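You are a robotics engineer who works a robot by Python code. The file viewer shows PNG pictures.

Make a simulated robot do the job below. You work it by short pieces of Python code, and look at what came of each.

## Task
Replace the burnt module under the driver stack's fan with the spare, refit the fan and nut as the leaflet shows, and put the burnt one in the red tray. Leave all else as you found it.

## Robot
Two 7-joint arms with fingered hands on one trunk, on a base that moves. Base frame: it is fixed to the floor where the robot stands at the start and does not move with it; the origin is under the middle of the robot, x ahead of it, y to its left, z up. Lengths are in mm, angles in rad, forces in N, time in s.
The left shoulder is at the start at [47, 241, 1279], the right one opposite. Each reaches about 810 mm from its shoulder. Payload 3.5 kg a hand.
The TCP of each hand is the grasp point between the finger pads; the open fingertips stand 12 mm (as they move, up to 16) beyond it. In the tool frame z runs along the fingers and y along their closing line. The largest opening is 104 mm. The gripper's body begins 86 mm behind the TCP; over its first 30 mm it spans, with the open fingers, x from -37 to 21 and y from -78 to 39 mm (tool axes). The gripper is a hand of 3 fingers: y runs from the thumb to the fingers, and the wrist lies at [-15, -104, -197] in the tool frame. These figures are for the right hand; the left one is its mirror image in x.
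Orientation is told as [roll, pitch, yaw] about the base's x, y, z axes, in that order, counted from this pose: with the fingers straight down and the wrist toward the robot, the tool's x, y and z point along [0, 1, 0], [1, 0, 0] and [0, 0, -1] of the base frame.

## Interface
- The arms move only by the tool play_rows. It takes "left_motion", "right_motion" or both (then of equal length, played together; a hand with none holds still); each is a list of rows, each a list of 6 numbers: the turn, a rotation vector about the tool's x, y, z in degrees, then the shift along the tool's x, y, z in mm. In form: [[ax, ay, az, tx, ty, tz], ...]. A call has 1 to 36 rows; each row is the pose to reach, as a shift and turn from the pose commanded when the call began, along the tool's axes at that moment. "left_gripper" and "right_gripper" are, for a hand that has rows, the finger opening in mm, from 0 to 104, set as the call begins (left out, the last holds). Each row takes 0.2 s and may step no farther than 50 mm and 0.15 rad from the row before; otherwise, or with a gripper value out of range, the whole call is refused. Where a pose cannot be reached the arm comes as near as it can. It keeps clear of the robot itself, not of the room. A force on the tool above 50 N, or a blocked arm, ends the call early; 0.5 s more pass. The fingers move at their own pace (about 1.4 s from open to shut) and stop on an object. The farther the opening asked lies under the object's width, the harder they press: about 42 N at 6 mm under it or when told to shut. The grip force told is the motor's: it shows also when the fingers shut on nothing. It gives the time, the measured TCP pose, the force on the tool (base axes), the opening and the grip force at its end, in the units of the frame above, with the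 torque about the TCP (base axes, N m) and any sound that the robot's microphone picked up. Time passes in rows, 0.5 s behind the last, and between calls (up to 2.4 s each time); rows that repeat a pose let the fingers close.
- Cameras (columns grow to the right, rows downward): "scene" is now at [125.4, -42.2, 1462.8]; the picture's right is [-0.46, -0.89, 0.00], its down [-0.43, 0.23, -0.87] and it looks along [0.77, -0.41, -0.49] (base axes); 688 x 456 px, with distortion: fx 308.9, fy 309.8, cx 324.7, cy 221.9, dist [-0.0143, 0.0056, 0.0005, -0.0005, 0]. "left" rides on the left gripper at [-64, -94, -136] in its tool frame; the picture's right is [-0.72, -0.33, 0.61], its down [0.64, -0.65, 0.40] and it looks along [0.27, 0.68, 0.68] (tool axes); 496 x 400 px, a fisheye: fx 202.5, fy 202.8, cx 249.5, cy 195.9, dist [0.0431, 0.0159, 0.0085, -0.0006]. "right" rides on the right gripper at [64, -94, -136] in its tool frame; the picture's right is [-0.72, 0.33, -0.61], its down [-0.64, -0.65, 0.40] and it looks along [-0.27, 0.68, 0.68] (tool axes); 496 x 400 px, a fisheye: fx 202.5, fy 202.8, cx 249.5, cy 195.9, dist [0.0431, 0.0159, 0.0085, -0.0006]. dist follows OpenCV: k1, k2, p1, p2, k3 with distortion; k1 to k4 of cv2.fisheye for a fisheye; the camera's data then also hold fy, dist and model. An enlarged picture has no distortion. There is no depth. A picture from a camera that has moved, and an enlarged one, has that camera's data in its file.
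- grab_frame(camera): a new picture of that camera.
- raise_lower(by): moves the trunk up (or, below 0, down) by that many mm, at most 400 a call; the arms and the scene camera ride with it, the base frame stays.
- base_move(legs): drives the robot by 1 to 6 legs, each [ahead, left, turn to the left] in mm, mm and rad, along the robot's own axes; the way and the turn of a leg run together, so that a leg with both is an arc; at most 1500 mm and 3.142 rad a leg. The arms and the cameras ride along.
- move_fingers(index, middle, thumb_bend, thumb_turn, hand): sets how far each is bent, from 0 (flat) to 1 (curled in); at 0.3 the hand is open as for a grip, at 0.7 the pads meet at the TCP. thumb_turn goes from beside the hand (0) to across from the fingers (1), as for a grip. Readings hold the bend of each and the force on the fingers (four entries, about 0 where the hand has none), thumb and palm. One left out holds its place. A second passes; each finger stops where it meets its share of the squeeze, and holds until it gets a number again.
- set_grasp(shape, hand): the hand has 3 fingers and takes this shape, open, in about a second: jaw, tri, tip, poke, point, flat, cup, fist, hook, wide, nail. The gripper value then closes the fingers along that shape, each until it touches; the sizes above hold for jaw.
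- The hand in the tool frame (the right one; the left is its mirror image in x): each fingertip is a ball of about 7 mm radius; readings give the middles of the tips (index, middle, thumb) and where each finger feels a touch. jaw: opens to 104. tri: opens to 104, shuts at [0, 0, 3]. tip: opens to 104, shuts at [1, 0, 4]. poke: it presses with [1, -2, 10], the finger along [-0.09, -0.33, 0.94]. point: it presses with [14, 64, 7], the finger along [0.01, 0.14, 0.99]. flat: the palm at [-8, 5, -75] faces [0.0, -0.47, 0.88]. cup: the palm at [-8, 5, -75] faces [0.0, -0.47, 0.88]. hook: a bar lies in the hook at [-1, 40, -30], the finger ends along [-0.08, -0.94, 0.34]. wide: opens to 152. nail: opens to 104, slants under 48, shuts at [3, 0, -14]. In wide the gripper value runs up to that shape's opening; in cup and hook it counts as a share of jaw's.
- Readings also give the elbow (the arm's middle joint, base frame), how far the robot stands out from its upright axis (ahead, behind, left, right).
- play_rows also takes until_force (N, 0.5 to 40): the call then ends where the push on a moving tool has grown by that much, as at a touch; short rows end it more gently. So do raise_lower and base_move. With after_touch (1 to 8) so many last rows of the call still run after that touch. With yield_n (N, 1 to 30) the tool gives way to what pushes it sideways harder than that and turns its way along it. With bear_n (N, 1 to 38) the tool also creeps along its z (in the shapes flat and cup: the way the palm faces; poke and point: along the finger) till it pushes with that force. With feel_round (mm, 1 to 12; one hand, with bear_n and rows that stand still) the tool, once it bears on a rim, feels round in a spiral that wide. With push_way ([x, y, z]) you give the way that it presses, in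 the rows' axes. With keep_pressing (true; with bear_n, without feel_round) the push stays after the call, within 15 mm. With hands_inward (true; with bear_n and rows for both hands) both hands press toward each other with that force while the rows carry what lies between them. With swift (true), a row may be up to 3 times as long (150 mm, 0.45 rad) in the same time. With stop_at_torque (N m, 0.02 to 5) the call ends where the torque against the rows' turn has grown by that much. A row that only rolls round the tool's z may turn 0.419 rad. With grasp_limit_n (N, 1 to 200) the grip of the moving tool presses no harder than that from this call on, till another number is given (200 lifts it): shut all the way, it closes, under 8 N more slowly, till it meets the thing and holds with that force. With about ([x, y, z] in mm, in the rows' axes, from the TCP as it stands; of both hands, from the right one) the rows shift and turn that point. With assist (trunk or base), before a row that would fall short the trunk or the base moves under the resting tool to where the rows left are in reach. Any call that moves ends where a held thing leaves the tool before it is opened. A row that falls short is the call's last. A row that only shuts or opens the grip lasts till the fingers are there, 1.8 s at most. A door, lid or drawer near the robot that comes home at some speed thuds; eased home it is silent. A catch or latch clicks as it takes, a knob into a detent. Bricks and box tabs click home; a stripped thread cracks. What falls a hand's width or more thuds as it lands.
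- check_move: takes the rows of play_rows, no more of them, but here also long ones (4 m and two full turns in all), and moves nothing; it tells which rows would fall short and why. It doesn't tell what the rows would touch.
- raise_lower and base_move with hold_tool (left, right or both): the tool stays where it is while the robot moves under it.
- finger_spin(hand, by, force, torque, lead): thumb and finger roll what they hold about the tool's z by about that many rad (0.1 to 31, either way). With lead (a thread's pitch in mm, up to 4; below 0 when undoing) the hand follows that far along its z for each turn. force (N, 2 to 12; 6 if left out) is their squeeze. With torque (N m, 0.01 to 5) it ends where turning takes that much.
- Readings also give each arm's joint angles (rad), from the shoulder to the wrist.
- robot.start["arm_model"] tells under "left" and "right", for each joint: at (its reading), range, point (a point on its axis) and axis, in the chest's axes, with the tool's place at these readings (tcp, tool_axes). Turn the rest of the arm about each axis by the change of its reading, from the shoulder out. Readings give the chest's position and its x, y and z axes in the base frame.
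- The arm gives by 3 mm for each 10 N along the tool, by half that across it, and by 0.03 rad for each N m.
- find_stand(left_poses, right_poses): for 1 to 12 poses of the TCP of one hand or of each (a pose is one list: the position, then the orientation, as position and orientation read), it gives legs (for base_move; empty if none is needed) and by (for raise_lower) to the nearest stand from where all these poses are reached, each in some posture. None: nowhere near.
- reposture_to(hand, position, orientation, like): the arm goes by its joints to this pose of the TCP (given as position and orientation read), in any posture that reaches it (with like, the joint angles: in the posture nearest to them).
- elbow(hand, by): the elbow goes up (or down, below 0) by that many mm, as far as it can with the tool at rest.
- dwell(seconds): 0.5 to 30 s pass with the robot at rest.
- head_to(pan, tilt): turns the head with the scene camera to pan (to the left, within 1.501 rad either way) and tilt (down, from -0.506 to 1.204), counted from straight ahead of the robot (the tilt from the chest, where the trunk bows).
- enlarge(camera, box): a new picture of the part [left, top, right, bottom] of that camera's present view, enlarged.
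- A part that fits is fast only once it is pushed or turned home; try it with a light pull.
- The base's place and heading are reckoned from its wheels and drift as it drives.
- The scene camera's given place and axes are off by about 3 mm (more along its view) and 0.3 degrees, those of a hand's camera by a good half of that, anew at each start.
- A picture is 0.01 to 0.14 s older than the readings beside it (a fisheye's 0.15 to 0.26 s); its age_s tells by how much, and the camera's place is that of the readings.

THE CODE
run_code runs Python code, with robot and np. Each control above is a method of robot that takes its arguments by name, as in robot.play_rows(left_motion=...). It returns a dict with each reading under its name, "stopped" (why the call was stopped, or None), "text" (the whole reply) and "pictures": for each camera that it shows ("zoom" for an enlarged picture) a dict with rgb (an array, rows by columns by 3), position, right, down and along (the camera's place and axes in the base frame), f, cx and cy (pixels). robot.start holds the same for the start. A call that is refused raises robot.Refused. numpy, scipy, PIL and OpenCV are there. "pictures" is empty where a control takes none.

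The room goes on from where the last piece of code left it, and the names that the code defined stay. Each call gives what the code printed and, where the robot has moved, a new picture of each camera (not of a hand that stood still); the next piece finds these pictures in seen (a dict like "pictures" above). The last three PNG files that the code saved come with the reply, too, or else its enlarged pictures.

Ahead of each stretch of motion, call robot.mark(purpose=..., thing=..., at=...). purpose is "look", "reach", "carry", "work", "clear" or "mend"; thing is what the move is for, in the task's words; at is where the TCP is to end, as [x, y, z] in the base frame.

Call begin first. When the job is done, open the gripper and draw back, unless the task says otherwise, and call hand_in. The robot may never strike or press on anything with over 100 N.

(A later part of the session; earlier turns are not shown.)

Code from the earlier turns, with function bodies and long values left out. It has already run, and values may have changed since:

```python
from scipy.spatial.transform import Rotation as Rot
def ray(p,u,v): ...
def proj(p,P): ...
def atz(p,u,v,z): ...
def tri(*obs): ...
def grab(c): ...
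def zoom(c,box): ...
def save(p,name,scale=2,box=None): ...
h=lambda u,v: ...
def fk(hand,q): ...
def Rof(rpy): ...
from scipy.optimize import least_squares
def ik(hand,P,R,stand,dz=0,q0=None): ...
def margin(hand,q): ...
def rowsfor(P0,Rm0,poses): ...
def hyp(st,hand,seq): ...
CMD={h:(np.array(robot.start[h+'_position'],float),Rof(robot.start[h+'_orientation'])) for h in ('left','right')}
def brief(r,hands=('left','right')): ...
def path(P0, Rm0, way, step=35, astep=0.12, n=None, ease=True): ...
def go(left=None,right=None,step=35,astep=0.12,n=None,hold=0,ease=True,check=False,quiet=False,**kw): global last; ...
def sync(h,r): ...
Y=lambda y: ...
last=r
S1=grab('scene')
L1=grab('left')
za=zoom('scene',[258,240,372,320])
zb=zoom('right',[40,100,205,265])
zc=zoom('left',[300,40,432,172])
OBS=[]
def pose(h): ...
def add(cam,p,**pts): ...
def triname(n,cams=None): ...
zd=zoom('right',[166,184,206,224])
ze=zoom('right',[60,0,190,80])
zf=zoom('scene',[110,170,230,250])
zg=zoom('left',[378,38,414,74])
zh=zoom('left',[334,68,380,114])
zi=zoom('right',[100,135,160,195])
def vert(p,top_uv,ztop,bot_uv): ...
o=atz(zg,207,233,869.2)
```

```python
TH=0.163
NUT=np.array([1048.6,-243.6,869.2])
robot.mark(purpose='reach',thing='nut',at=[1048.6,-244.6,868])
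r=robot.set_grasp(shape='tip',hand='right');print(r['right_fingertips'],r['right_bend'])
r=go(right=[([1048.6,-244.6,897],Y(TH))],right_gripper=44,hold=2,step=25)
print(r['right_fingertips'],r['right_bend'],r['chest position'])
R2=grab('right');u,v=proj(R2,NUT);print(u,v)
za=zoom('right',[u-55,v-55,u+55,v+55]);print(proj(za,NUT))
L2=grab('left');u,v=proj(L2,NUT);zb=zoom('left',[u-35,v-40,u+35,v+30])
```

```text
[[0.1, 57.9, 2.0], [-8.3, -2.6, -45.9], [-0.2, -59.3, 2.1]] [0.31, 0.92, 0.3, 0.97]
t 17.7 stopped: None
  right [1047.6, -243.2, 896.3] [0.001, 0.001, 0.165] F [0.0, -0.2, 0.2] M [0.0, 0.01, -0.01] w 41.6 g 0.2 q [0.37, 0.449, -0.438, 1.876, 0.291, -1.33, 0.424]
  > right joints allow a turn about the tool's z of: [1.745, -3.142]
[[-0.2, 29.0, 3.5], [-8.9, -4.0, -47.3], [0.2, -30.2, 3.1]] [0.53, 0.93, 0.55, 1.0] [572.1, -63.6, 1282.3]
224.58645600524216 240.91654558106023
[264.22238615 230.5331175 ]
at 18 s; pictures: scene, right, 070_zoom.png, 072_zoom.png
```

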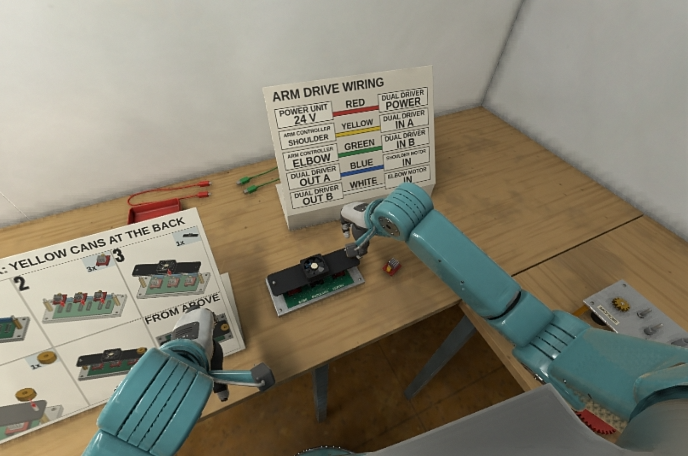

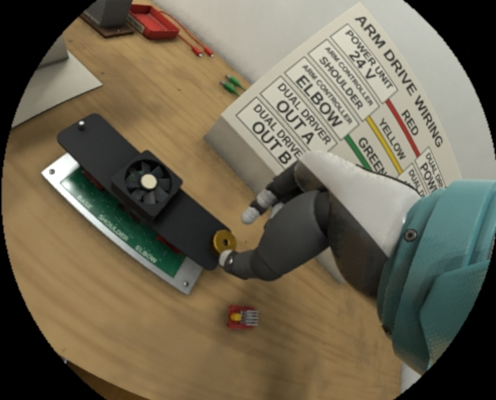

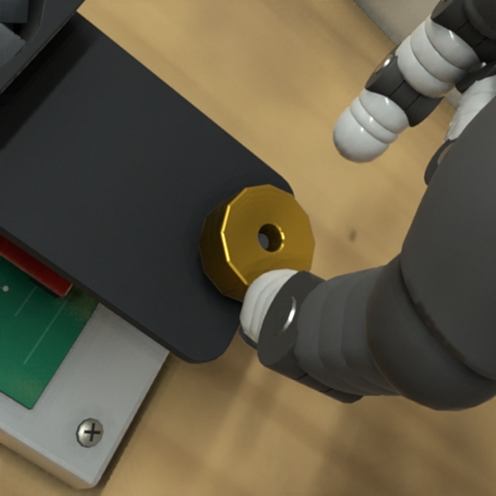

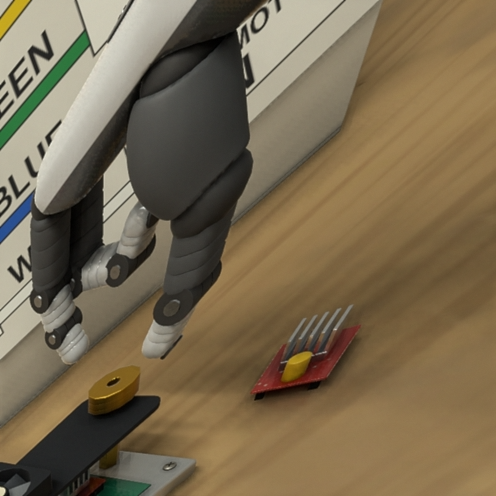

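```python
P,R=pose('right');ft=np.array(last['right_fingertips'])
print(za['f'],[proj(za,P+R@t).round(1) for t in ft],[proj(zb,P+R@t).round(1) for t in ft])
print(R.T@(za['position']-P), R.T@za['along'])
add('right',za,nut=(271,237),sFR=(90,432))
zc=zoom('right',[35,110,195,270]); zd=zoom('right',[215,290,275,350])
P_=P+R@ft[0];u,v=proj(R2,P_);ze=zoom('right',[u-18,v-18,u+18,v+18]);print(proj(ze,P_),ze['f'],np.linalg.norm(P_-ze['position']))
```

```text
815.8 [array([362.7, 111.5]), array([514.6, 174.4]), array([260.8, 327.9])] [array([ 75.5, 347.4]), array([148.6, 213.1]), array([170.3, 336.4])]
[  62.54499399  -95.48120478 -136.8421107 ] [-0.26987678  0.68525803  0.67644554]
[252.83335038 248.24082846] 1850.3 197.80903075811653
at 18 s; pictures: 074_zoom.png, 075_zoom.png, 076_zoom.png
```

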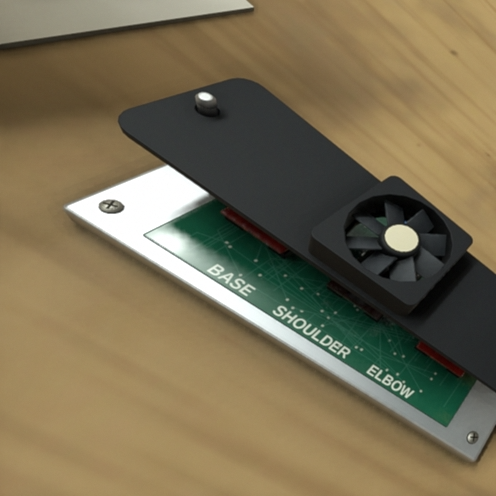

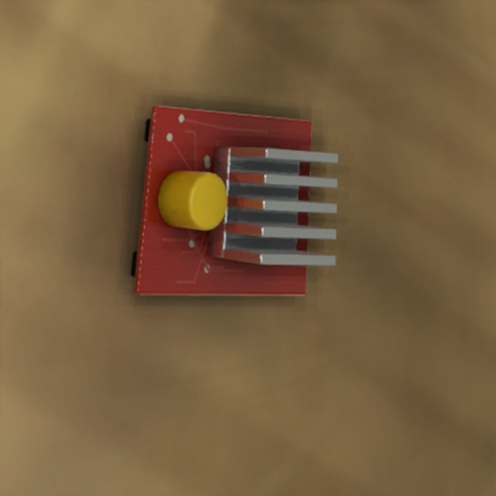

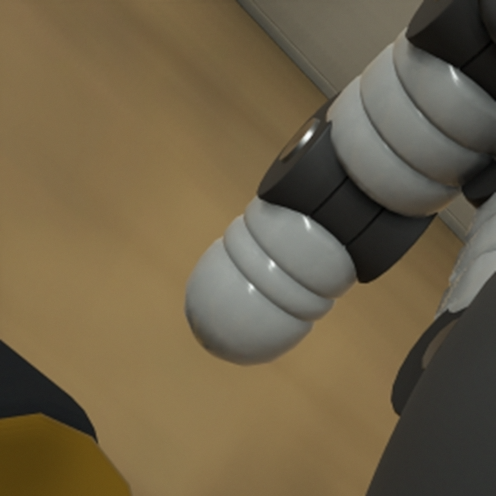

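```python
g=robot.grab_frame(camera='right');print(g.keys());print(g['text'])
p=g['pictures']['right'];print(p['position'],R2['position'],za['position'],p['along'],p['right'])
import json;print(open('now.json').read()[:1500])
```

```text
dict_keys(['stopped', 'text', 'taken', 'pictures'])
taken
[ 943.3 -197.3 1033.3] [ 943.3 -197.3 1033.3] [ 943.3 -197.3 1033.3] [ 0.7195 -0.1531 -0.6774] [ 0.4398 -0.6545  0.6151]
{"scene": "pics/073_scene", "right": "pics/073_right", "left": "pics/073_left"}
at 18 s; pictures: none, as the robot has not moved
```

```python
r=robot.dwell(seconds=0.5);last=r;brief(r)
CAMT={'right':np.array([64,-94,-136.]),'left':np.array([-64,-94,-136.])}
for h in ('left','right'):
    p=grab(h);P,R=pose(h);print(h,p['position'],R.T@(p['position']-P),R.T@p['along'],R.T@p['right'])
    c=np.array(r['chest position']);Rc=np.array(r['chest axes']).T
    pp,rr,_=fk(h,r[h+'_joint angles']);print('fk',c+Rc@pp)
for h in ('left','right'):
    p=robot.start['pictures'][h];P=np.array(robot.start[h+'_position']);R=Rof(robot.start[h+'_orientation']);print(h,R.T@(p['position']-P),R.T@p['along'],R.T@p['right'])
```

```text
t 18.2 stopped: None
  left [865.2, 43.1, 934.6] [-0.002, -0.001, 0.161] F [0.0, -0.1, -0.3] M [0.01, 0.02, 0.01] w 103.8 g 0.0 q [0.178, 0.272, -0.871, 2.381, -0.302, -1.868, 0.888]
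  right [1047.8, -243.1, 896.4] [0.001, 0.0, 0.165] F [0.5, 0.1, -0.8] M [-0.02, 0.04, -0.03] w 42.4 g 0.0 q [0.37, 0.449, -0.438, 1.876, 0.291, -1.33, 0.424]
left [ 781.4  -34.8 1071. ] [ -63.73183054  -95.06759362 -136.36794499] [0.26630467 0.68475825 0.67845385] [-0.71943246 -0.3272608   0.61261313]
fk [864.35754789  42.06517051 935.48226201]
right [ 943.4 -197.2 1033.4] [  62.56151463  -95.44289431 -136.93750696] [-0.26963062  0.68492618  0.67693071] [-0.71766134  0.32584695 -0.61551797]
fk [1046.99795917 -244.61227241  898.41167866]
left [ -63.69616818  -96.00170386 -134.69606904] [0.26978447 0.68365282 0.67808399] [-0.71832584 -0.32609657  0.61457421]
right [  64.3  -95.1 -134.6] [-0.2687  0.6847  0.6775] [-0.7186  0.3259 -0.6144]
at 18 s; pictures: scene
```

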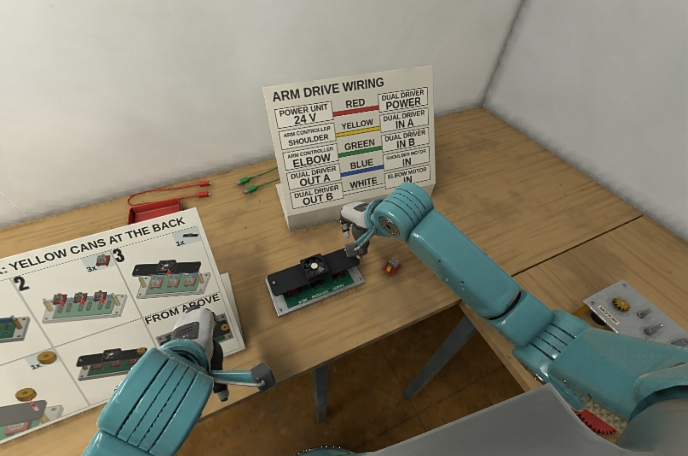

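```python
u,v=proj(L2,[1048,-244,885]);zf=zoom('left',[u-16,v-16,u+16,v+16])
u,v=proj(grab('scene'),[1048,-244,885]);zg=zoom('scene',[u-24,v-16,u+24,v+16])
add('right',zc,hub=(401,238),pinL=(204,97),sFL=(110.5,205.5),sFR=(472,437),gFL=(145,235),gFR=(447,427))
for n in ['nut','hub','pinL','sFL','sFR','gFL','gFR']: print(n,triname(n))
```

```text
nut (array([1048.7, -244. ,  869.1]), [0.7, 0.7, 0.9, 0.2, 1.0, 1.8])
hub (array([1034.2, -152. ,  864.8]), [0.2, 0.7, 1.1, 1.1])
pinL (array([1018.5,  -59.9,  858.3]), [0.5, 0.7, 0.6, 0.6])
sFL (array([978.3, -62.7, 807.4]), [0.4, 0.7, 0.9, 1.0])
sFR (array([1009.4, -254.7,  808.3]), [0.9, 0.6, 1.2, 1.4, 1.1])
gFL (array([978.9, -79.1, 806.7]), [0.3, 0.9, 0.6, 1.4])
gFR (array([1003.8, -238.9,  808.8]), [0.5, 0.9, 0.7, 1.7])
at 18 s; pictures: 082_zoom.png, 084_zoom.png
```

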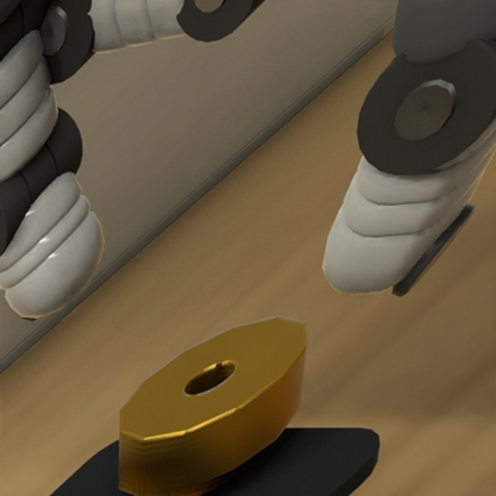

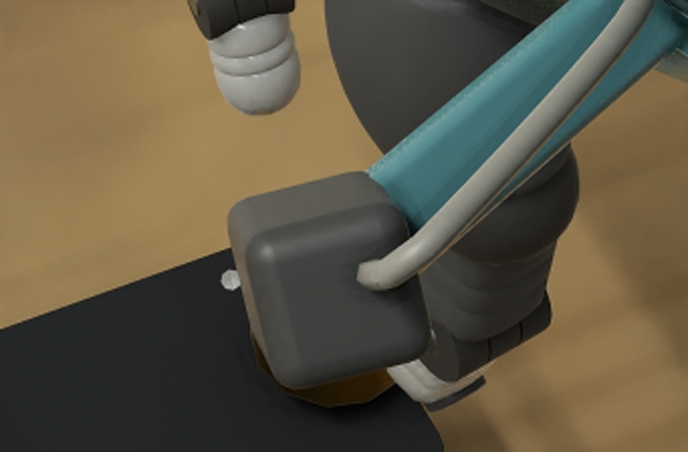

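```python
I,e=tri((zf,54,272),(ze,246,304),(zg,258,73));print('index',I,e)
N,e=tri((zf,210,377),(za,271,237));print('nut',N,e)
T,e=tri((zf,368,255),(za,268,305));print('thumb',T,e)
P,R=pose('right');print(R.T@(I-P),R.T@(T-P),R.T@(N-P))
```

```text
index [1079.9 -240.7  887.6] [3.2, 4.9, 1.8]
nut [1050.7 -245.7  867.6] [1.2, 1.2]
thumb [1026.2 -248.9  886.4] [0.1, 0.1]
[-2.91389432 32.0582348   8.7970905 ] [ -2.18337502 -22.2593       9.99782162] [-3.06981796  2.43355717 28.79694458]
at 18 s; pictures: none, as the robot has not moved
```

```python
def onplane(p,u,v,P0,n):
    o,d=ray(p,u,v);return o+d*((P0-o)@n)/(d@n)
Nn=atz(zf,210,377,869.2);print(Nn)
for nme,uv in dict(idxc=(54,272),idxbot=(30,318),idxin=(103,250),thc=(368,255),thbot=(360,293),thin=(323,262),nail=(398,296)).items():
    print(nme,(R.T@(onplane(zf,*uv,Nn,R[:,0])-Nn)).round(1))
print(tri((zf,54,272),(zg,258,73)),tri((ze,246,304),(zg,258,73)),tri((zf,54,272),(ze,246,304)))
```

```text
[1049.86311149 -243.60139995  869.2       ]
idxc [  0.   31.9 -20.3]
idxbot [ -0.   37.5 -12.4]
idxin [ -0.   21.6 -23.1]
thc [  0.  -25.1 -18.1]
thbot [ -0.  -24.6 -12.5]
thin [  0.  -18.1 -17.6]
nail [  0.  -30.5 -11.6]
(array([1080.4, -238.5,  889.6]), [0.7, 0.7]) (array([1113.9, -254.4,  844.5]), [2.4, 2.4]) (array([1079.2, -241.3,  887.4]), [4.1, 4.1])
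at 18 s; pictures: none, as the robot has not moved
```

```python
def rel(h,d,dyaw=0):
    P,R=CMD[h];return (P+np.array(d,float),Rot.from_euler('z',dyaw).as_matrix()@R)
def toolrel(h,d):
    P,R=CMD[h];return (P+R@np.array(d,float),R)
def fingers(r,h):
    print('  tips',r[h+'_fingertips'],'ff',r[h+'_finger forces'],[l for l in r['text'].split('\n') if l.startswith(h) and 'touch' in l])
r=go(right=[toolrel('right',[0,-0.5,27.5])],step=8,until_force=5)
if not r['stopped']:
    r=go(right=[rel('right',[0,0,0])],n=1,hold=2,right_gripper=18,grasp_limit_n=8);fingers(r,'right')
print(r['text'])
zf=zoom('left',[378,34,414,70]);u,v=proj(grab('right'),NUT);za=zoom('right',[u-35,v-35,u+35,v+35])
```

```text
t 19.8 stopped: None
  right [1048.3, -244.1, 868.0] [0.001, 0.001, 0.165] F [-0.8, 0.6, 0.2] M [0.01, -0.01, 0.0] w 42.4 g 0.1 q [0.342, 0.436, -0.45, 1.805, 0.269, -1.239, 0.415]
  > right joints allow a turn about the tool's z of: [2.793, -2.443]
t 21.7 stopped: None
  right [1047.1, -243.7, 868.9] [0.001, 0.003, 0.165] F [-3.5, -0.7, -0.5] M [-0.03, 0.01, 0.0] w 25.0 g 8.0 q [0.34, 0.438, -0.45, 1.806, 0.269, -1.241, 0.417]
  > right joints allow a turn about the tool's z of: [2.793, -2.443]
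  tips [[1.4, 15.7, 3.0], [-9.2, -3.2, -57.9], [-0.4, -19.9, 2.7]] ff [2.7, 0.0, 0.0, 0.0, 6.8, 0.2] ['right_touch: [[1.9, 9.9, 2.5], -, [0.1, -15.7, 2.9]]']
clock: 21.7
left_position: [864.9, 43.0, 934.7]
left_orientation: [-0.002, -0.001, 0.161]
left_force: [0.4, -1.1, 0.8]
left_mean force: [-0.03, -0.08, 0.02]
left_moment: [0.0, -0.01, -0.01]
left_grip_width: 103.8
left_grasp_force: 0.1
left_shape: jaw
left_bend: [0.3, 0.3, 0.3, 0.97]
left_finger forces: [0.0, 0.1, 0.0, 0.1, 0.0, 0.0]
left_fingertips: [[-5.6, 57.9, 3.3], [10.8, 58.9, 3.9], [0.3, -58.9, 1.8]]
left_joint angles: [0.18, 0.272, -0.871, 2.381, -0.302, -1.868, 0.888]
left_elbow: [625.9, 239.5, 985.5]
right_position: [1047.1, -243.7, 868.9]
right_orientation: [0.001, 0.003, 0.165]
right_force: [-3.5, -0.7, -0.5]
right_mean force: [-2.74, -0.67, 0.21]
right_moment: [-0.03, 0.01, 0.0]
right_grip_width: 25.0
right_grasp_force: 8.0
right_shape: tip
right_bend: [0.64, 1.0, 0.6, 1.0]
right_finger forces: [2.7, 0.0, 0.0, 0.0, 6.8, 0.2]
right_fingertips: [[1.4, 15.7, 3.0], [-9.2, -3.2, -57.9], [-0.4, -19.9, 2.7]]
right_touch: [[1.9, 9.9, 2.5], -, [0.1, -15.7, 2.9]]
right_joint angles: [0.34, 0.438, -0.45, 1.806, 0.269, -1.241, 0.417]
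right_elbow: [707.3, -413.7, 1014.0]
right joints allow a turn about the tool's z of: [2.793, -2.443]
trunk travel left (down, up): [-375.0, 379.0]
robot x, y, heading: [546.7, -63.5, 0.052]
stands out: [536.0, 240.0, 375.0, 429.0]
chest position: [571.8, -63.7, 1282.3]
chest axes: [[0.9959, 0.0505, -0.0748], [-0.0506, 0.9987, 0.0001], [0.0747, 0.0037, 0.9972]]
head pan, tilt: [-0.3, 0.848]
at 22 s; pictures: scene, right, 087_zoom.png, 089_zoom.png
```

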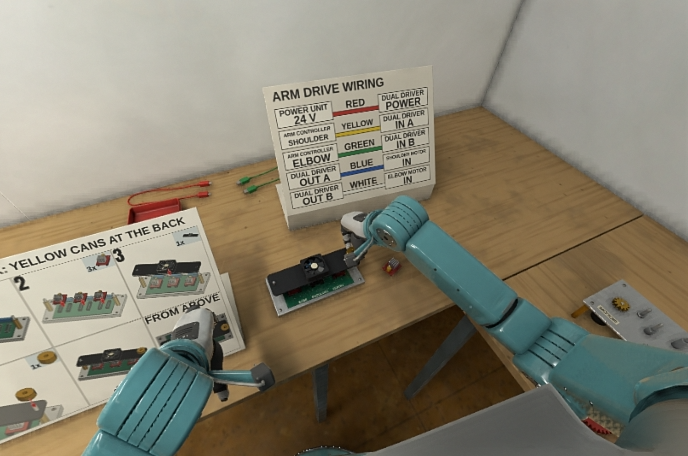

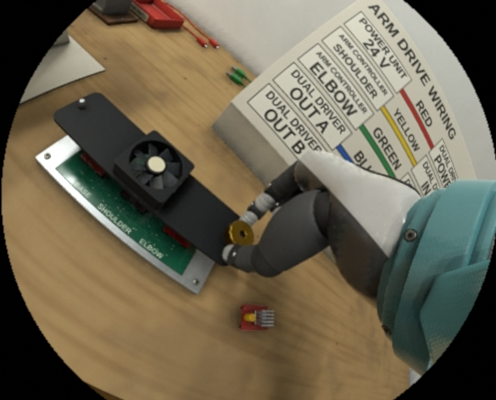

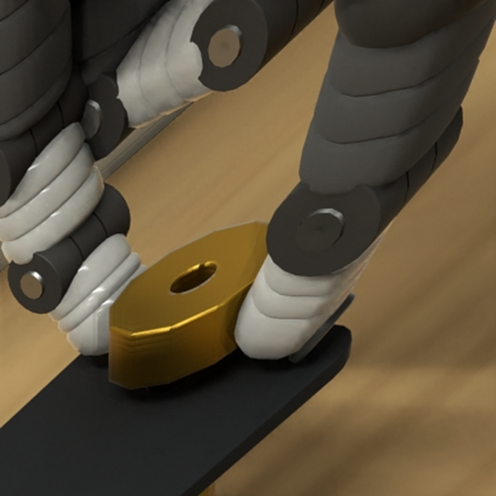

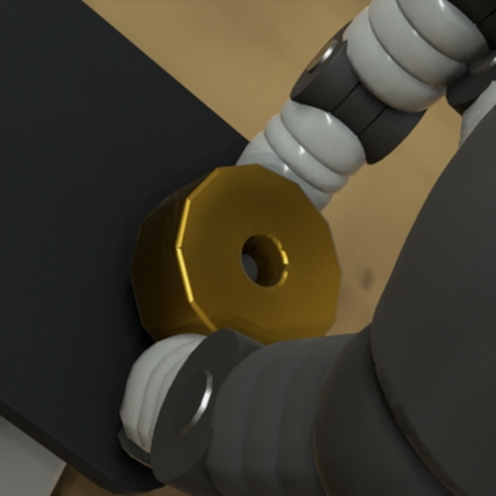

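```python
robot.mark(purpose='work',thing='nut',at=[1046,-244,872])
r=go(right=[toolrel('right',[0.5,-1.6,0.5])],n=1,hold=1);fingers(r,'right');print(r['right_mean force'] if 'right_mean force' in r else '')
r=robot.finger_spin(hand='right',by=-6.3,lead=-1.5);last=r;brief(r,('right',));fingers(r,'right')
zf=zoom('left',[378,34,414,70]);u,v=proj(grab('right'),NUT);za=zoom('right',[u-35,v-35,u+35,v+35])
```

```text
t 22.2 stopped: None
  right [1045.5, -244.0, 868.3] [0.0, 0.001, 0.163] F [-2.7, -1.8, 0.0] M [0.0, 0.03, 0.04] w 24.3 g 7.2 q [0.337, 0.438, -0.45, 1.812, 0.264, -1.243, 0.419]
  > right joints allow a turn about the tool's z of: [2.793, -2.443]
  tips [[1.0, 15.9, 3.2], [-8.7, -2.1, -59.0], [-0.4, -19.9, 2.7]] ff [3.8, 0.0, 0.1, 0.0, 6.0, 0.0] ['right_touch: [[0.5, 11.2, 3.2], -, [-0.3, -13.9, 3.0]]']

t 58.7 stopped: None
  right [1043.6, -243.2, 871.7] [-0.001, -0.007, 0.181] F [0.3, 0.0, -0.2] M [-0.02, -0.02, 0.01] w 29.6 g 0.2 q [0.323, 0.424, -0.428, 1.824, 0.265, -1.246, 0.386]
  > fingers rolled: -6.301
  > strokes: 4
  tips [[-1.0, 23.4, 4.7], [-9.5, -4.5, -46.5], [0.2, -24.2, 3.9]] ff [0.0, 0.0, 0.0, 0.1, 0.1, 0.0] []
at 59 s; pictures: scene, right, 093_zoom.png, 095_zoom.png
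```

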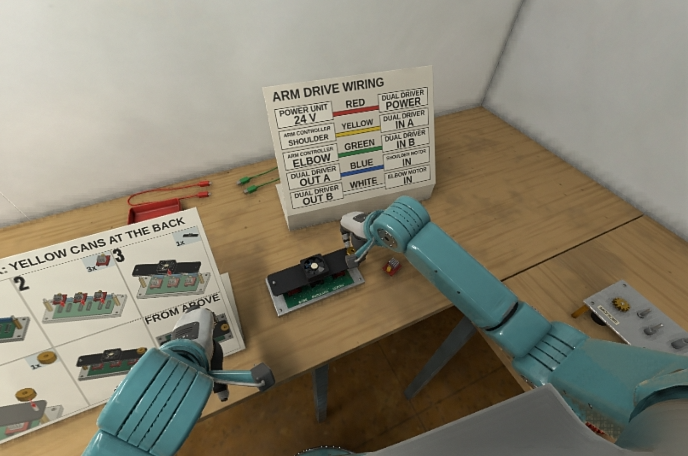

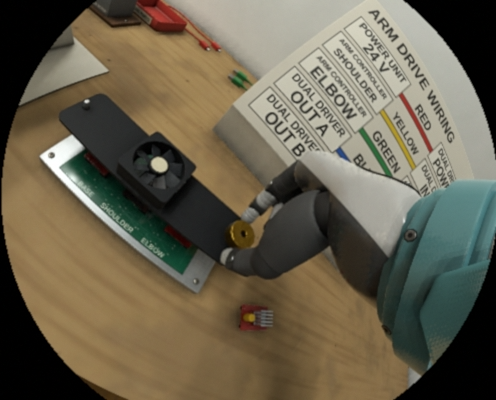

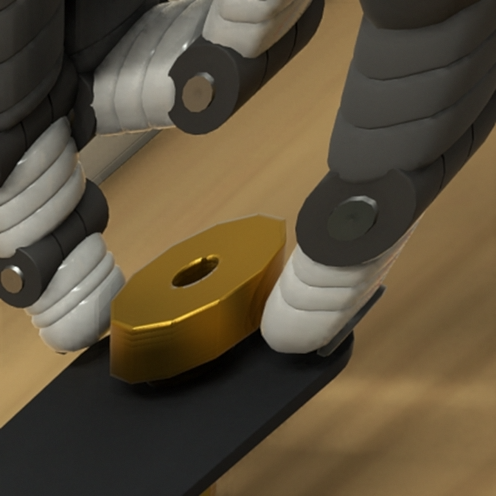

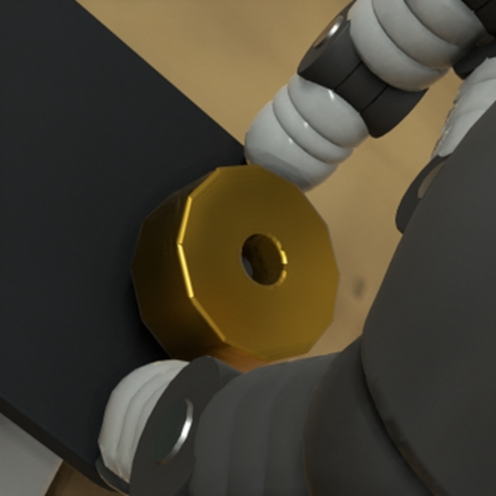

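```python
def zat(p,uv,xy):
    zs=np.arange(780,900,0.05);e=[np.linalg.norm(proj(p,[xy[0],xy[1],z])-uv) for z in zs];i=int(np.argmin(e));return round(float(zs[i]),2),round(float(e[i]),1)
print(zat(zf,(193,277),(1049.5,-243.5)),zat(zf,(195,270.5),(1049.5,-243.5)))
r=robot.finger_spin(hand='right',by=-19,lead=-1.4);last=r;brief(r,('right',));fingers(r,'right')
zf=zoom('left',[378,34,414,70]);u,v=proj(grab('right'),NUT+[0,0,4]);za=zoom('right',[u-35,v-35,u+35,v+35])
```

```text
(869.0, 2.0) (870.25, 0.4)
t 127.5 stopped: None
  right [1044.4, -243.2, 875.6] [-0.001, -0.01, 2.449] F [0.1, 0.5, 0.2] M [0.01, 0.0, -0.01] w 26.3 g 0.0 q [1.082, 0.267, -0.859, 0.613, 1.368, -1.789, -2.176]
  > fingers rolled: -14.835
  > strokes: 6
  tips [[-0.2, 21.1, 4.0], [-9.0, -3.5, -47.7], [0.4, -23.0, 3.6]] ff [0.0, 0.1, 0.0, 0.0, 0.0, 0.0] []
at 128 s; pictures: scene, right, 098_zoom.png, 100_zoom.png
```

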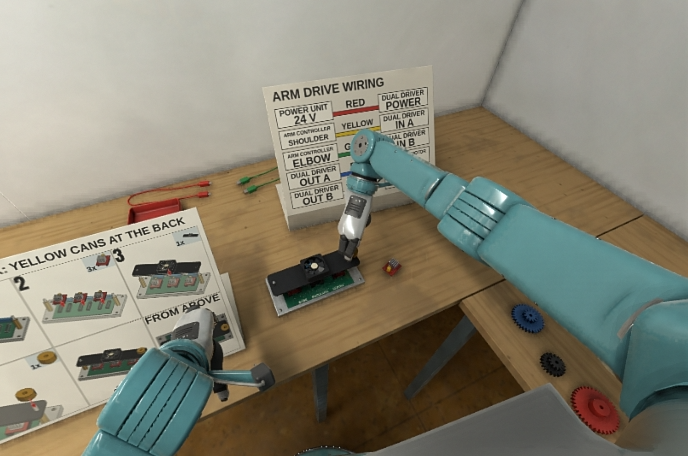

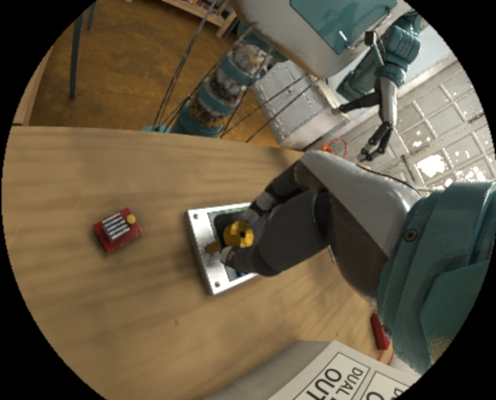

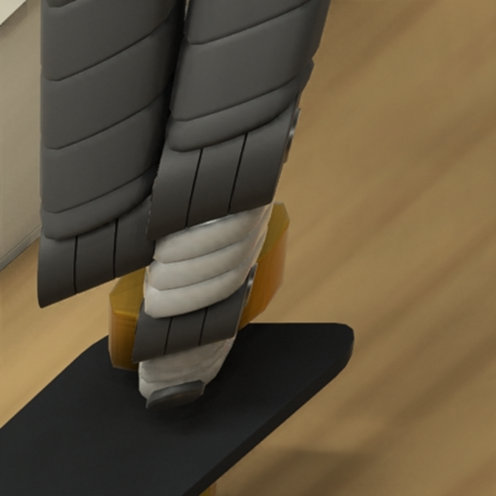

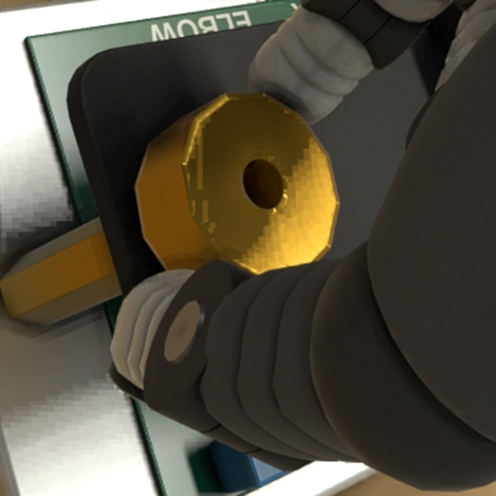

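```python
print(r['text']);print([k for k in r.keys()])
print(zat(zf,(284,205),(1044.5,-255.5)),zat(zf,(112,369),(1051,-230.5)))
print('prev',zat(zf,(285,218),(1044.5,-255.5)),zat(zf,(112,378),(1051,-230.5)))
u,v=proj(grab('scene'),[1048,-244,870]);zg=zoom('scene',[u-24,v-16,u+24,v+16])
```

```text
clock: 127.5
left_position: [865.2, 43.0, 934.6]
left_orientation: [-0.002, -0.001, 0.161]
left_force: [0.6, 0.1, 0.3]
left_mean force: [-0.11, -0.03, 0.0]
left_moment: [-0.01, 0.0, -0.01]
left_grip_width: 103.8
left_grasp_force: 0.0
left_shape: jaw
left_bend: [0.3, 0.3, 0.3, 0.97]
left_finger forces: [0.0, 0.0, 0.1, 0.0, 0.1, 0.1]
left_fingertips: [[-5.6, 57.9, 3.3], [10.8, 58.9, 3.9], [0.3, -58.9, 1.8]]
left_joint angles: [0.18, 0.272, -0.871, 2.381, -0.302, -1.868, 0.888]
left_elbow: [625.9, 239.5, 985.5]
right_position: [1044.4, -243.2, 875.6]
right_orientation: [-0.001, -0.01, 2.449]
right_force: [0.1, 0.5, 0.2]
right_mean force: [0.22, 0.04, -0.4]
right_moment: [0.01, 0.0, -0.01]
right_grip_width: 26.3
right_grasp_force: 0.0
right_shape: tip
right_bend: [0.59, 0.94, 0.6, 1.0]
right_finger forces: [0.0, 0.1, 0.0, 0.0, 0.0, 0.0]
right_fingertips: [[-0.2, 21.1, 4.0], [-9.0, -3.5, -47.7], [0.4, -23.0, 3.6]]
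right_joint angles: [1.082, 0.267, -0.859, 0.613, 1.368, -1.789, -2.176]
right_elbow: [865.9, -349.3, 1139.2]
trunk travel left (down, up): [-375.0, 379.0]
robot x, y, heading: [546.7, -63.5, 0.052]
stands out: [629.0, 240.0, 376.0, 370.0]
chest position: [572.2, -63.6, 1282.3]
chest axes: [[0.9959, 0.0505, -0.0752], [-0.0506, 0.9987, 0.0], [0.0751, 0.0038, 0.9972]]
head pan, tilt: [-0.3, 0.848]
fingers rolled: -14.835
strokes: 6
['stopped', 'text', 'clock', 'left_position', 'left_orientation', 'left_force', 'left_mean force', 'left_moment', 'left_grip_width', 'left_grasp_force', 'left_shape', 'left_bend', 'left_finger forces', 'left_fingertips', 'left_joint angles', 'left_elbow', 'right_position', 'right_orientation', 'right_force', 'right_mean force', 'right_moment', 'right_grip_width', 'right_grasp_force', 'right_shape', 'right_bend', 'right_finger forces', 'right_fingertips', 'right_joint angles', 'right_elbow', 'trunk travel left (down, up)', 'robot x, y, heading', 'stands out', 'chest position', 'chest axes', 'head pan, tilt', 'fingers rolled', 'strokes', 'pictures']
(872.7, 2.5) (861.3, 6.8)
prev (870.45, 0.2) (859.4, 6.6)
at 128 s; pictures: 103_zoom.png
```

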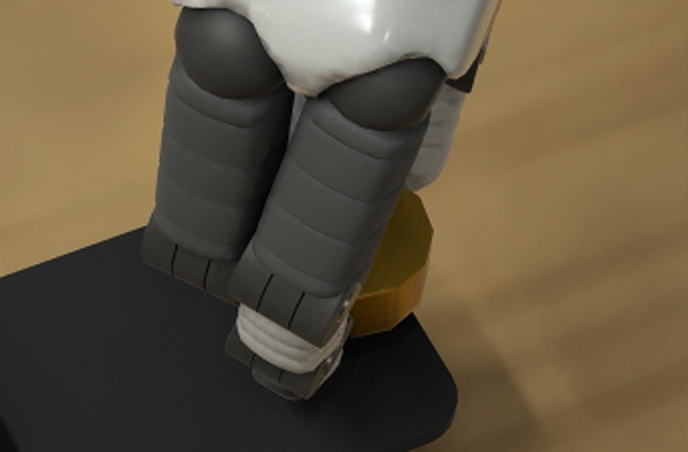

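```python
print(atz(za,263,183,872.6), za['position']);P,R=pose('right');print(R.T@(za['position']-P),R.T@za['along'],R.T@za['right'])
c=np.array(r['chest position']);Rc=np.array(r['chest axes']).T
pp,rr,_=fk('right',r['right_joint angles']);print('fk',c+Rc@pp)
R3=grab('right')
zb=zoom('right',[180,195,280,295]);zc=zoom('right',[88,200,148,260])
print([ (n,proj(zb,triname(n)[0]).round(1)) for n in ['sFR','gFR']])
```

```text
[1041.39798689 -239.77648287  872.6       ] [1075.7 -353.  1009.9]
[  64.37992193  -92.85167728 -135.29971057] [-0.26720775  0.68315751  0.67963298] [-0.7181736   0.32903573 -0.61312252]
fk [1044.29049296 -243.2367845   876.47815667]
[('sFR', array([ 88.8, 125.9])), ('gFR', array([144.7, 104.3]))]
at 128 s; pictures: 105_zoom.png, 106_zoom.png
```

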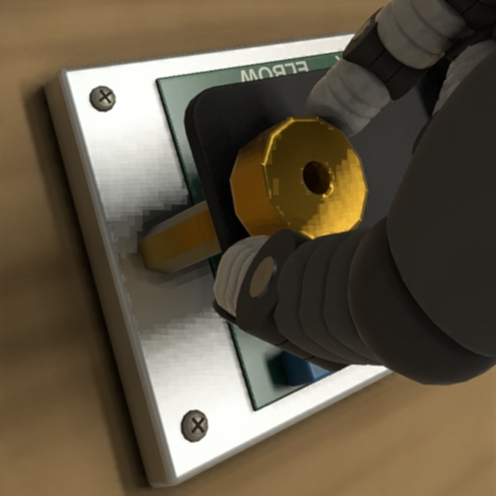

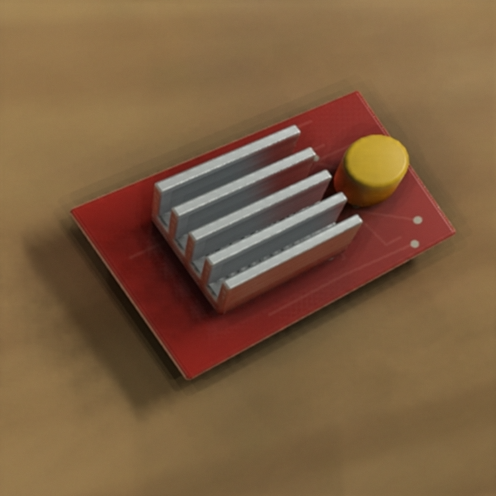

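```python
add('right',zb,sFR=(102,98),sBR=(194.5,425.5),gFR=(157,78),gBR=(254,409),nut2=(318.5,177.5))
add('right',za,nut2=(263,183))
add('right',zd,spA=(156,106),spB=(137,294),spC=(305,295),spD=(311,121),h1=(265,150),h2=(338,154),h3=(335,265),h4=(259,264))
add('right',zc,spB=(359,92),spA=(455,234),spD=(187,379),spC=(70,210),h4=(297,125),h3=(153,182),h2=(228,292),h1=(362,221))
u,v=proj(grab('scene'),[1018,-340,810]);zs=zoom('scene',[u-24,v-16,u+24,v+16])
u,v=proj(grab('left'),[1018,-340,810]);zl_=zoom('left',[u-16,v-16,u+16,v+16])
zt=zoom('scene',[258,240,372,320])
```

```text
at 128 s; pictures: 108_zoom.png, 110_zoom.png, 111_zoom.png
```

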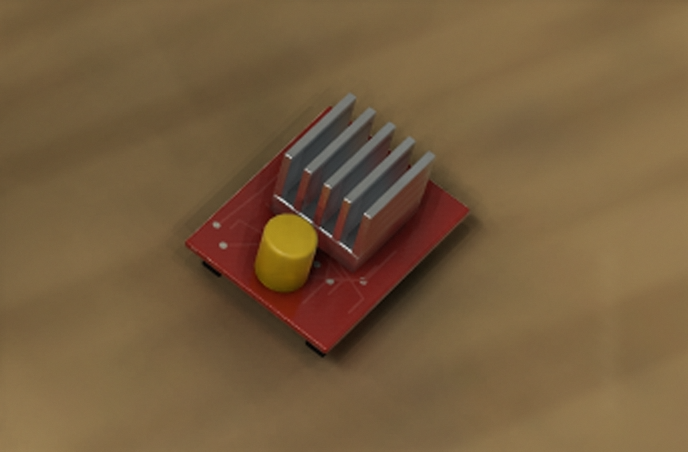

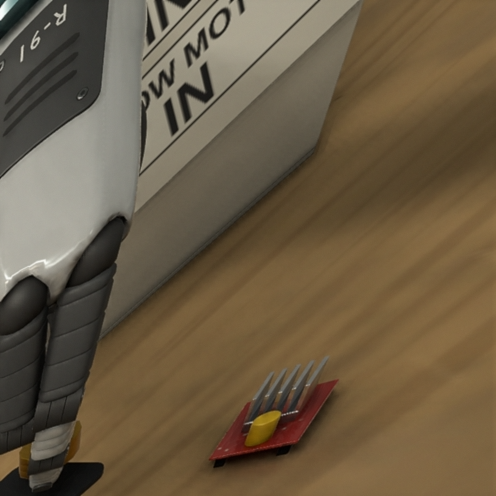

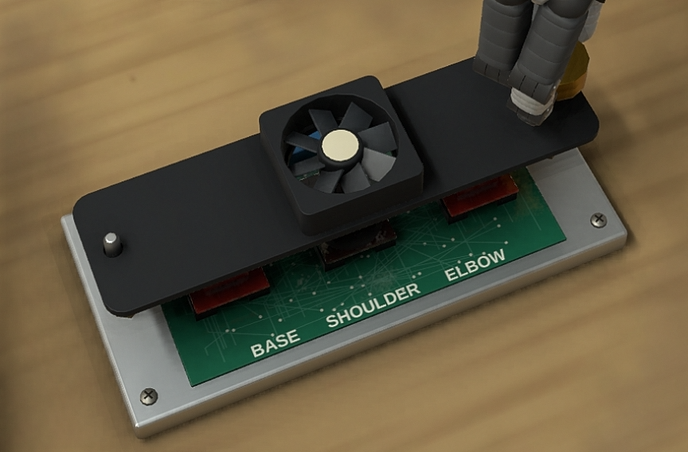

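```python
add('scene',zs,spA=(185,245),spB=(326,353),spC=(470,210),h1=(283,156),h2=(349,94),h3=(435,157),h4=(371,220))
add('left',zl_,spA=(209,459),spB=(298,442),spC=(338,379))
def vkey(cam,p): return (cam,)+tuple(np.round(np.array(p['position'])/1.5).astype(int))
def corr(p,m,vw=None):
    Rc=np.array([p['right'],p['down'],p['along']]).T
    Rn=Rc@Rot.from_rotvec(m[3:]).as_matrix();pos=np.array(p['position'])+Rc@m[:3]
    if vw is not None: Rn=Rot.from_rotvec(vw[3:]).as_matrix()@Rn;pos=pos+vw[:3]
    q=dict(p);q.update(position=pos,right=Rn[:,0],down=Rn[:,1],along=Rn[:,2]);return q
VIEWS=[]
def viewid(cam,p):
    for i,(c,pos,al) in enumerate(VIEWS):
        if c==cam and np.linalg.norm(pos-p['position'])<0.45 and np.linalg.norm(al-p['along'])<0.002: return i
    VIEWS.append((cam,np.array(p['position']),np.array(p['along'])));return len(VIEWS)-1
PT={};MNT={};VW={}
def BA(extra=None,sv=0.8,sa=0.0015,verbose=True):
    names=sorted(set(o[0] for o in OBS));vid=[viewid(o[1],o[2]) for o in OBS];nv=len(VIEWS);cams=['scene','left','right']
    X0=[]
    for n in names:
        ob=[(p,u,v) for k,c,p,u,v in OBS if k==n]
        if n in PT: X0.append(PT[n])
        else:
            o,d=ray(*ob[0]);P=o+d*(830-o[2])/d[2];X0.append(P)
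    X0=np.array(X0)
    x0=np.r_[X0.ravel(),np.zeros(18+6*nv)];npt=3*len(names)
    def un(x): return x[:npt].reshape(-1,3),x[npt:npt+18].reshape(3,6)*[1,1,1,1e-3,1e-3,1e-3],x[npt+18:].reshape(-1,6)*[1,1,1,1e-3,1e-3,1e-3]
    oi=np.array([names.index(o[0]) for o in OBS]);ci=np.array([cams.index(o[1]) for o in OBS]);vi=np.array(vid)
    Rc=np.array([np.array([o[2]['right'],o[2]['down'],o[2]['along']]).T for o in OBS]);C=np.array([o[2]['position'] for o in OBS])
    D=np.array([Rc[i].T@ray(o[2],o[3],o[4])[1] for i,o in enumerate(OBS)])
    sig=np.array([max(1.5/o[2]['f'],0.0005) for o in OBS])
    def f(x,ret=False):
        X,M,V=un(x)
        Rn=Rot.from_rotvec(V[vi,3:]).as_matrix()@Rc@Rot.from_rotvec(M[ci,3:]).as_matrix()
        pos=C+np.einsum('nij,nj->ni',Rc,M[ci,:3])+V[vi,:3]
        d=X[oi]-pos;L=np.linalg.norm(d,axis=1)[:,None];e=np.einsum('nji,nj->ni',Rn,d/L)-D
        if ret: return np.linalg.norm(e*L,axis=1)
        pri=np.r_[(M[0]/[1.7,1.7,3,.003,.003,.003]),(M[1:]/[1.2,1.2,1.8,.002,.002,.002]).ravel(),(V/[sv,sv,sv,sa,sa,sa]).ravel(),((X-X0)/300).ravel()]
        ex=extra(dict(zip(names,X))) if extra else []
        return np.r_[(e/sig[:,None]).ravel(),pri,ex]
    s=least_squares(f,x0,loss='soft_l1',f_scale=2.5)
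    X,M,V=un(s.x);PT.update(zip(names,X));MNT.update(zip(cams,M));VW.update(enumerate(V))
    e=f(s.x,True)
    if verbose:
        print('cost',round(s.cost,1),'worst',[(OBS[i][0],OBS[i][1],round(e[i],2)) for i in np.argsort(-e)[:4]])
        for c in cams: print(c,MNT[c][:3].round(2),(MNT[c][3:]*1e3).round(1))
        for i in range(nv): print(i,VIEWS[i][0],VIEWS[i][1],V[i,:3].round(2),(V[i,3:]*1e3).round(1))
def cp(cam,p): return corr(p,MNT[cam],VW.get(viewid(cam,p)))
def ex1(X): return np.r_[(X['nut'][:2]-X['nut2'][:2])/0.3,(X['sFL'][2]-X['sFR'][2])/0.2,(X['sBR'][2]-X['sFR'][2])/0.2,(X['gBR'][2]-X['gFR'][2])/0.2]
BA(ex1)
for n in PT: print(n,PT[n].round(1))
```

```text
cost 10.7 worst [('gFR', 'right', np.float64(0.83)), ('spB', 'left', np.float64(0.77)), ('gFL', 'right', np.float64(0.7)), ('sFR', 'right', np.float64(0.55))]
scene [0.53 0.63 0.18] [-0.5  0.6 -1.8]
left [ 0.86 -0.27 -1.94] [0.7 0.9 0.5]
right [-0.73  0.42 -2.67] [-0.8 -0.6  0.9]
0 scene [ 665.6  -81.6 1434.1] [-0.12 -0.09 -0.1 ] [-0.4  0.2  0.2]
1 right [ 909.5 -233.9 1091.2] [-0.01 -0.22 -0.27] [-0.4  0.1 -0.1]
2 left [ 781.4  -34.8 1071. ] [-0.21 -0.49  0.06] [-0.3  0.1 -0.6]
3 right [ 943.3 -197.3 1033.3] [-0.23  0.85 -0.26] [0.9 0.4 0.1]
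4 right [1075.7 -353.  1009.9] [0.58 0.   0.58] [ 0.1 -0.2 -0.5]
gBR [1083.3 -225.2  813.5]
gFL [975.  -80.4 811.6]
gFR [ 999.7 -238.3  813.5]
h1 [1024.5 -330.2  825.9]
h2 [1033.8 -345.7  825.8]
h3 [1018.1 -354.6  826.1]
h4 [1009.3 -339.   826. ]
hub [1029.1 -152.5  869.5]
nut [1043.9 -243.4  873. ]
nut2 [1043.8 -243.4  876. ]
pinL [1014.2  -61.6  862.6]
sBR [1083.6 -240.9  812.5]
sFL [974.4 -64.3 812.5]
sFR [1005.2 -253.7  812.5]
spA [1022.4 -314.5  808.7]
spB [ 996.8 -329.1  808.8]
spC [1016.6 -363.5  809. ]
spD [1042.2 -348.6  809. ]
at 128 s; pictures: none, as the robot has not moved
```

```python
sync('right',last)
r=go(right=[([1044.2,-243.4,874.5],Y(1.0)),([1044.2,-243.4,874.0],Y(-0.4))],right_gripper=36,astep=0.135)
r=robot.finger_spin(hand='right',by=-14,lead=-1.0);last=r;sync('right',r);brief(r,('right',));fingers(r,'right')
zf=zoom('left',[378,34,414,70]);u,v=proj(grab('right'),[1044,-243.4,878]);za=zoom('right',[u-35,v-35,u+35,v+35])
```

```text
t 132.8 stopped: None
  right [1042.9, -244.8, 873.1] [0.005, -0.001, -0.396] F [0.1, -1.1, 0.0] M [0.02, -0.02, 0.01] w 32.3 g 0.0 q [0.321, 0.213, -0.419, 1.806, -0.192, -1.517, 0.853]
  > right joints allow a turn about the tool's z of: [2.443, -3.142]
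t 156.5 stopped: it has come off its thread and is still held
  right [1043.5, -242.6, 881.1] [-0.005, -0.002, 2.395] F [0.0, 0.8, -0.6] M [0.0, 0.02, 0.0] w 20.5 g 8.5 q [1.058, 0.309, -0.85, 0.707, 1.398, -1.775, -2.086]
  > fingers rolled: -5.934
  > strokes: 3
  > stopped: it has come off its thread and is still held
  tips [[1.5, 15.1, 3.1], [-8.8, -2.6, -59.0], [-0.6, -19.2, 3.6]] ff [7.7, 0.0, 0.0, 0.0, 7.7, 0.0] ['right_touch: [[1.5, 10.7, 4.8], -, [0.0, -14.1, 3.2]]']
at 157 s; pictures: scene, right, 114_zoom.png, 116_zoom.png
```

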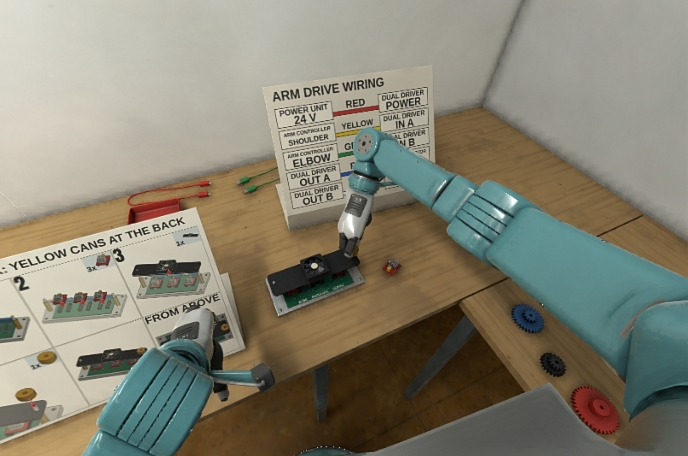

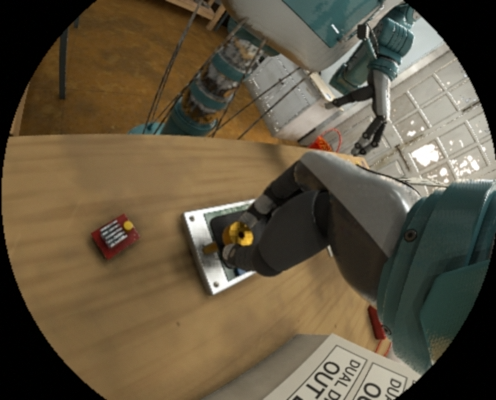

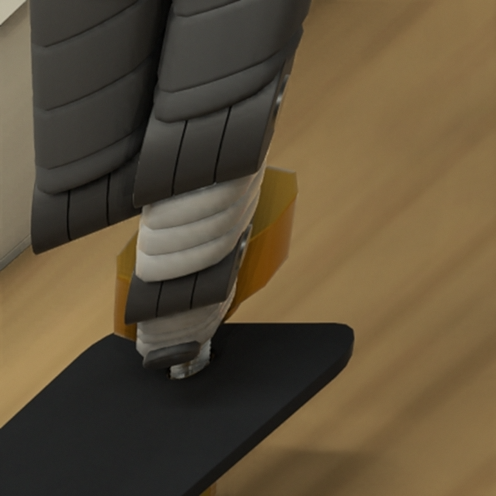

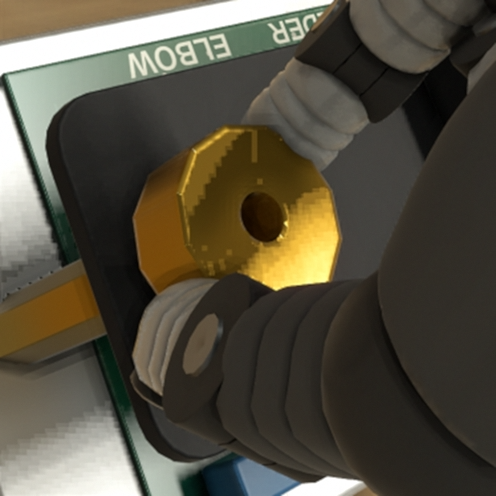

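```python
NUTSPOT=np.array([945,-300.])
robot.mark(purpose='carry',thing='nut',at=[945,-300,811])
P,R=CMD['right']
r=go(right=[(P+[0,0,18],R),([1025,-255,908],Y(2.0)),([955,-295,870],Y(0.85)),([945,-300,822],Y(0.6))],step=22,astep=0.12)
fingers(r,'right')
r=go(right=[([945,-300,807],Y(0.6))],step=3,ease=False,until_force=2)
fingers(r,'right')
u,v=proj(grab('right'),[945,-300,810]);za=zoom('right',[u-35,v-35,u+35,v+35])
u,v=proj(grab('scene'),[945,-300,810]);zg=zoom('scene',[u-30,v-20,u+30,v+20])
```

```text
t 160.8 stopped: None
  right [945.2, -299.8, 821.2] [0.005, 0.004, 0.605] F [0.7, -0.1, -1.3] M [-0.03, 0.0, 0.01] w 20.2 g 8.1 q [-0.012, 0.744, -0.337, 1.927, 0.714, -0.902, -0.093]
  > right joints allow a turn about the tool's z of: [1.396, -3.316]
  tips [[-0.5, 15.0, 4.1], [-8.8, -2.6, -59.0], [1.3, -19.6, 3.5]] ff [7.2, 0.0, 0.0, 0.0, 7.2, 0.1] ['right_touch: [[-0.2, 10.9, 4.7], -, [-0.2, -13.8, 2.7]]']
t 162.1 stopped: stopped in row 4 (right hand): the force on the tool changed by as much as was asked; the commanded pose now lies on the row's line, as far along as the tool got
  right [945.4, -299.7, 816.5] [0.003, 0.004, 0.607] F [0.4, 1.2, -0.7] M [0.02, -0.02, 0.01] w 21.0 g 8.1 q [-0.009, 0.735, -0.344, 1.913, 0.709, -0.894, -0.099]
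  > right joints allow a turn about the tool's z of: [1.396, -3.316]
  > stopped in row 4 (right hand): the force on the tool changed by as much as was asked; the commanded pose now lies on the row's line, as far along as the tool got
  tips [[-0.5, 15.0, 4.1], [-8.8, -2.6, -59.0], [1.4, -20.3, 3.0]] ff [7.4, 0.0, 0.0, 0.0, 7.4, 0.1] ['right_touch: [[0.3, 9.9, 4.1], -, [0.2, -14.1, 2.8]]']
at 162 s; pictures: scene, right, 121_zoom.png, 123_zoom.png
```

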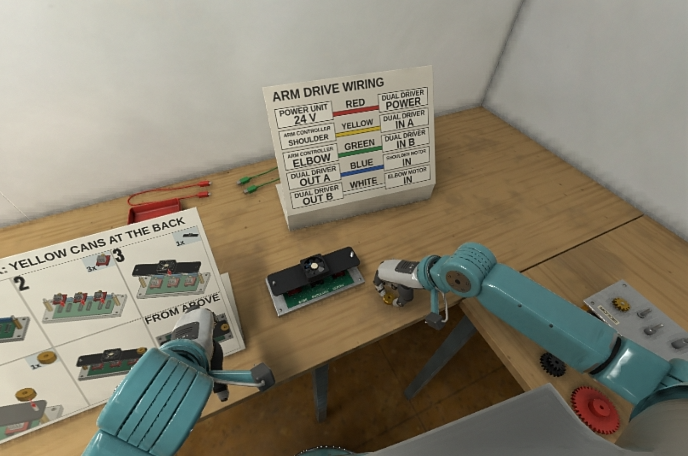

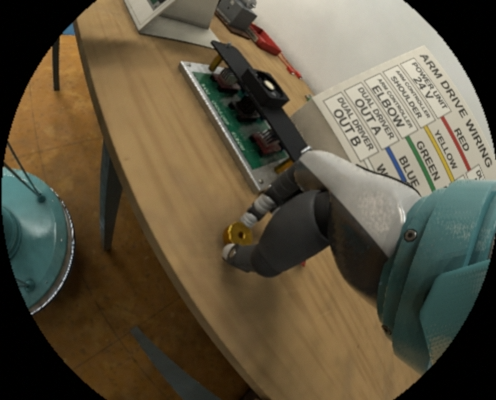

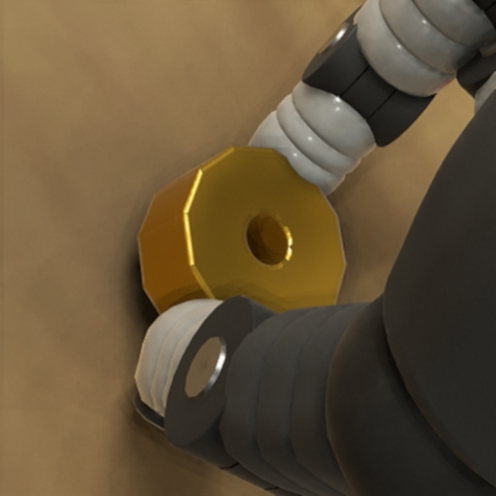

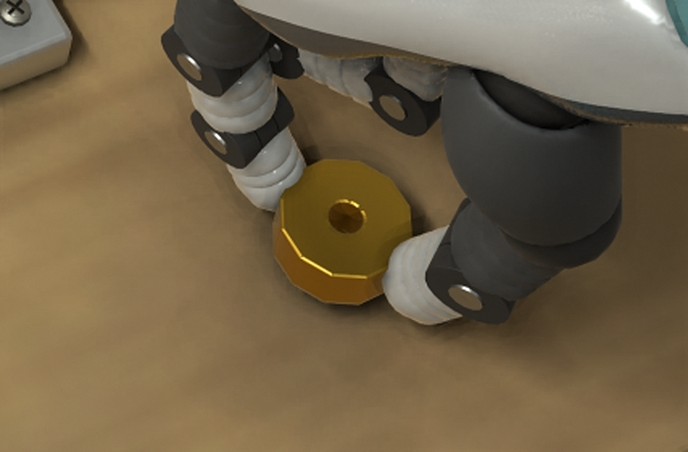

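```python
A=cp('right',za);G=cp('scene',zg)
print(tri((A,268,239),(G,347,216)))
for a,g in [((189,210),(301,257)),((192,263),(331,275)),((203,171),(282,229)),((234,149),(286,196))]:
    print(tri((A,*a),(G,*g)))
print(tri((A,139,233),(G,293,285)),tri((A,144,287),(G,324,302)))
print('bench via stack base corner', zat(G,(72,63),(1005.2-8*0.987+8*0.162,-253.7-8*0.987-8*0.162)))
```

```text
(array([ 945.2, -301.4,  811.1]), [1.1, 1.1])
(array([ 944.1, -293.3,  799.6]), [1.4, 1.4])
(array([ 941.3, -299.3,  797.3]), [0.1, 0.1])
(array([ 948. , -289.8,  802.7]), [2.7, 2.7])
(array([ 950.1, -289.8,  809.9]), [4.0, 4.0])
(array([ 943.4, -293.1,  788.1]), [1.8, 1.8]) (array([ 941.1, -299.7,  785.1]), [0.3, 0.3])
bench via stack base corner (799.25, 9.8)
at 162 s; pictures: none, as the robot has not moved
```

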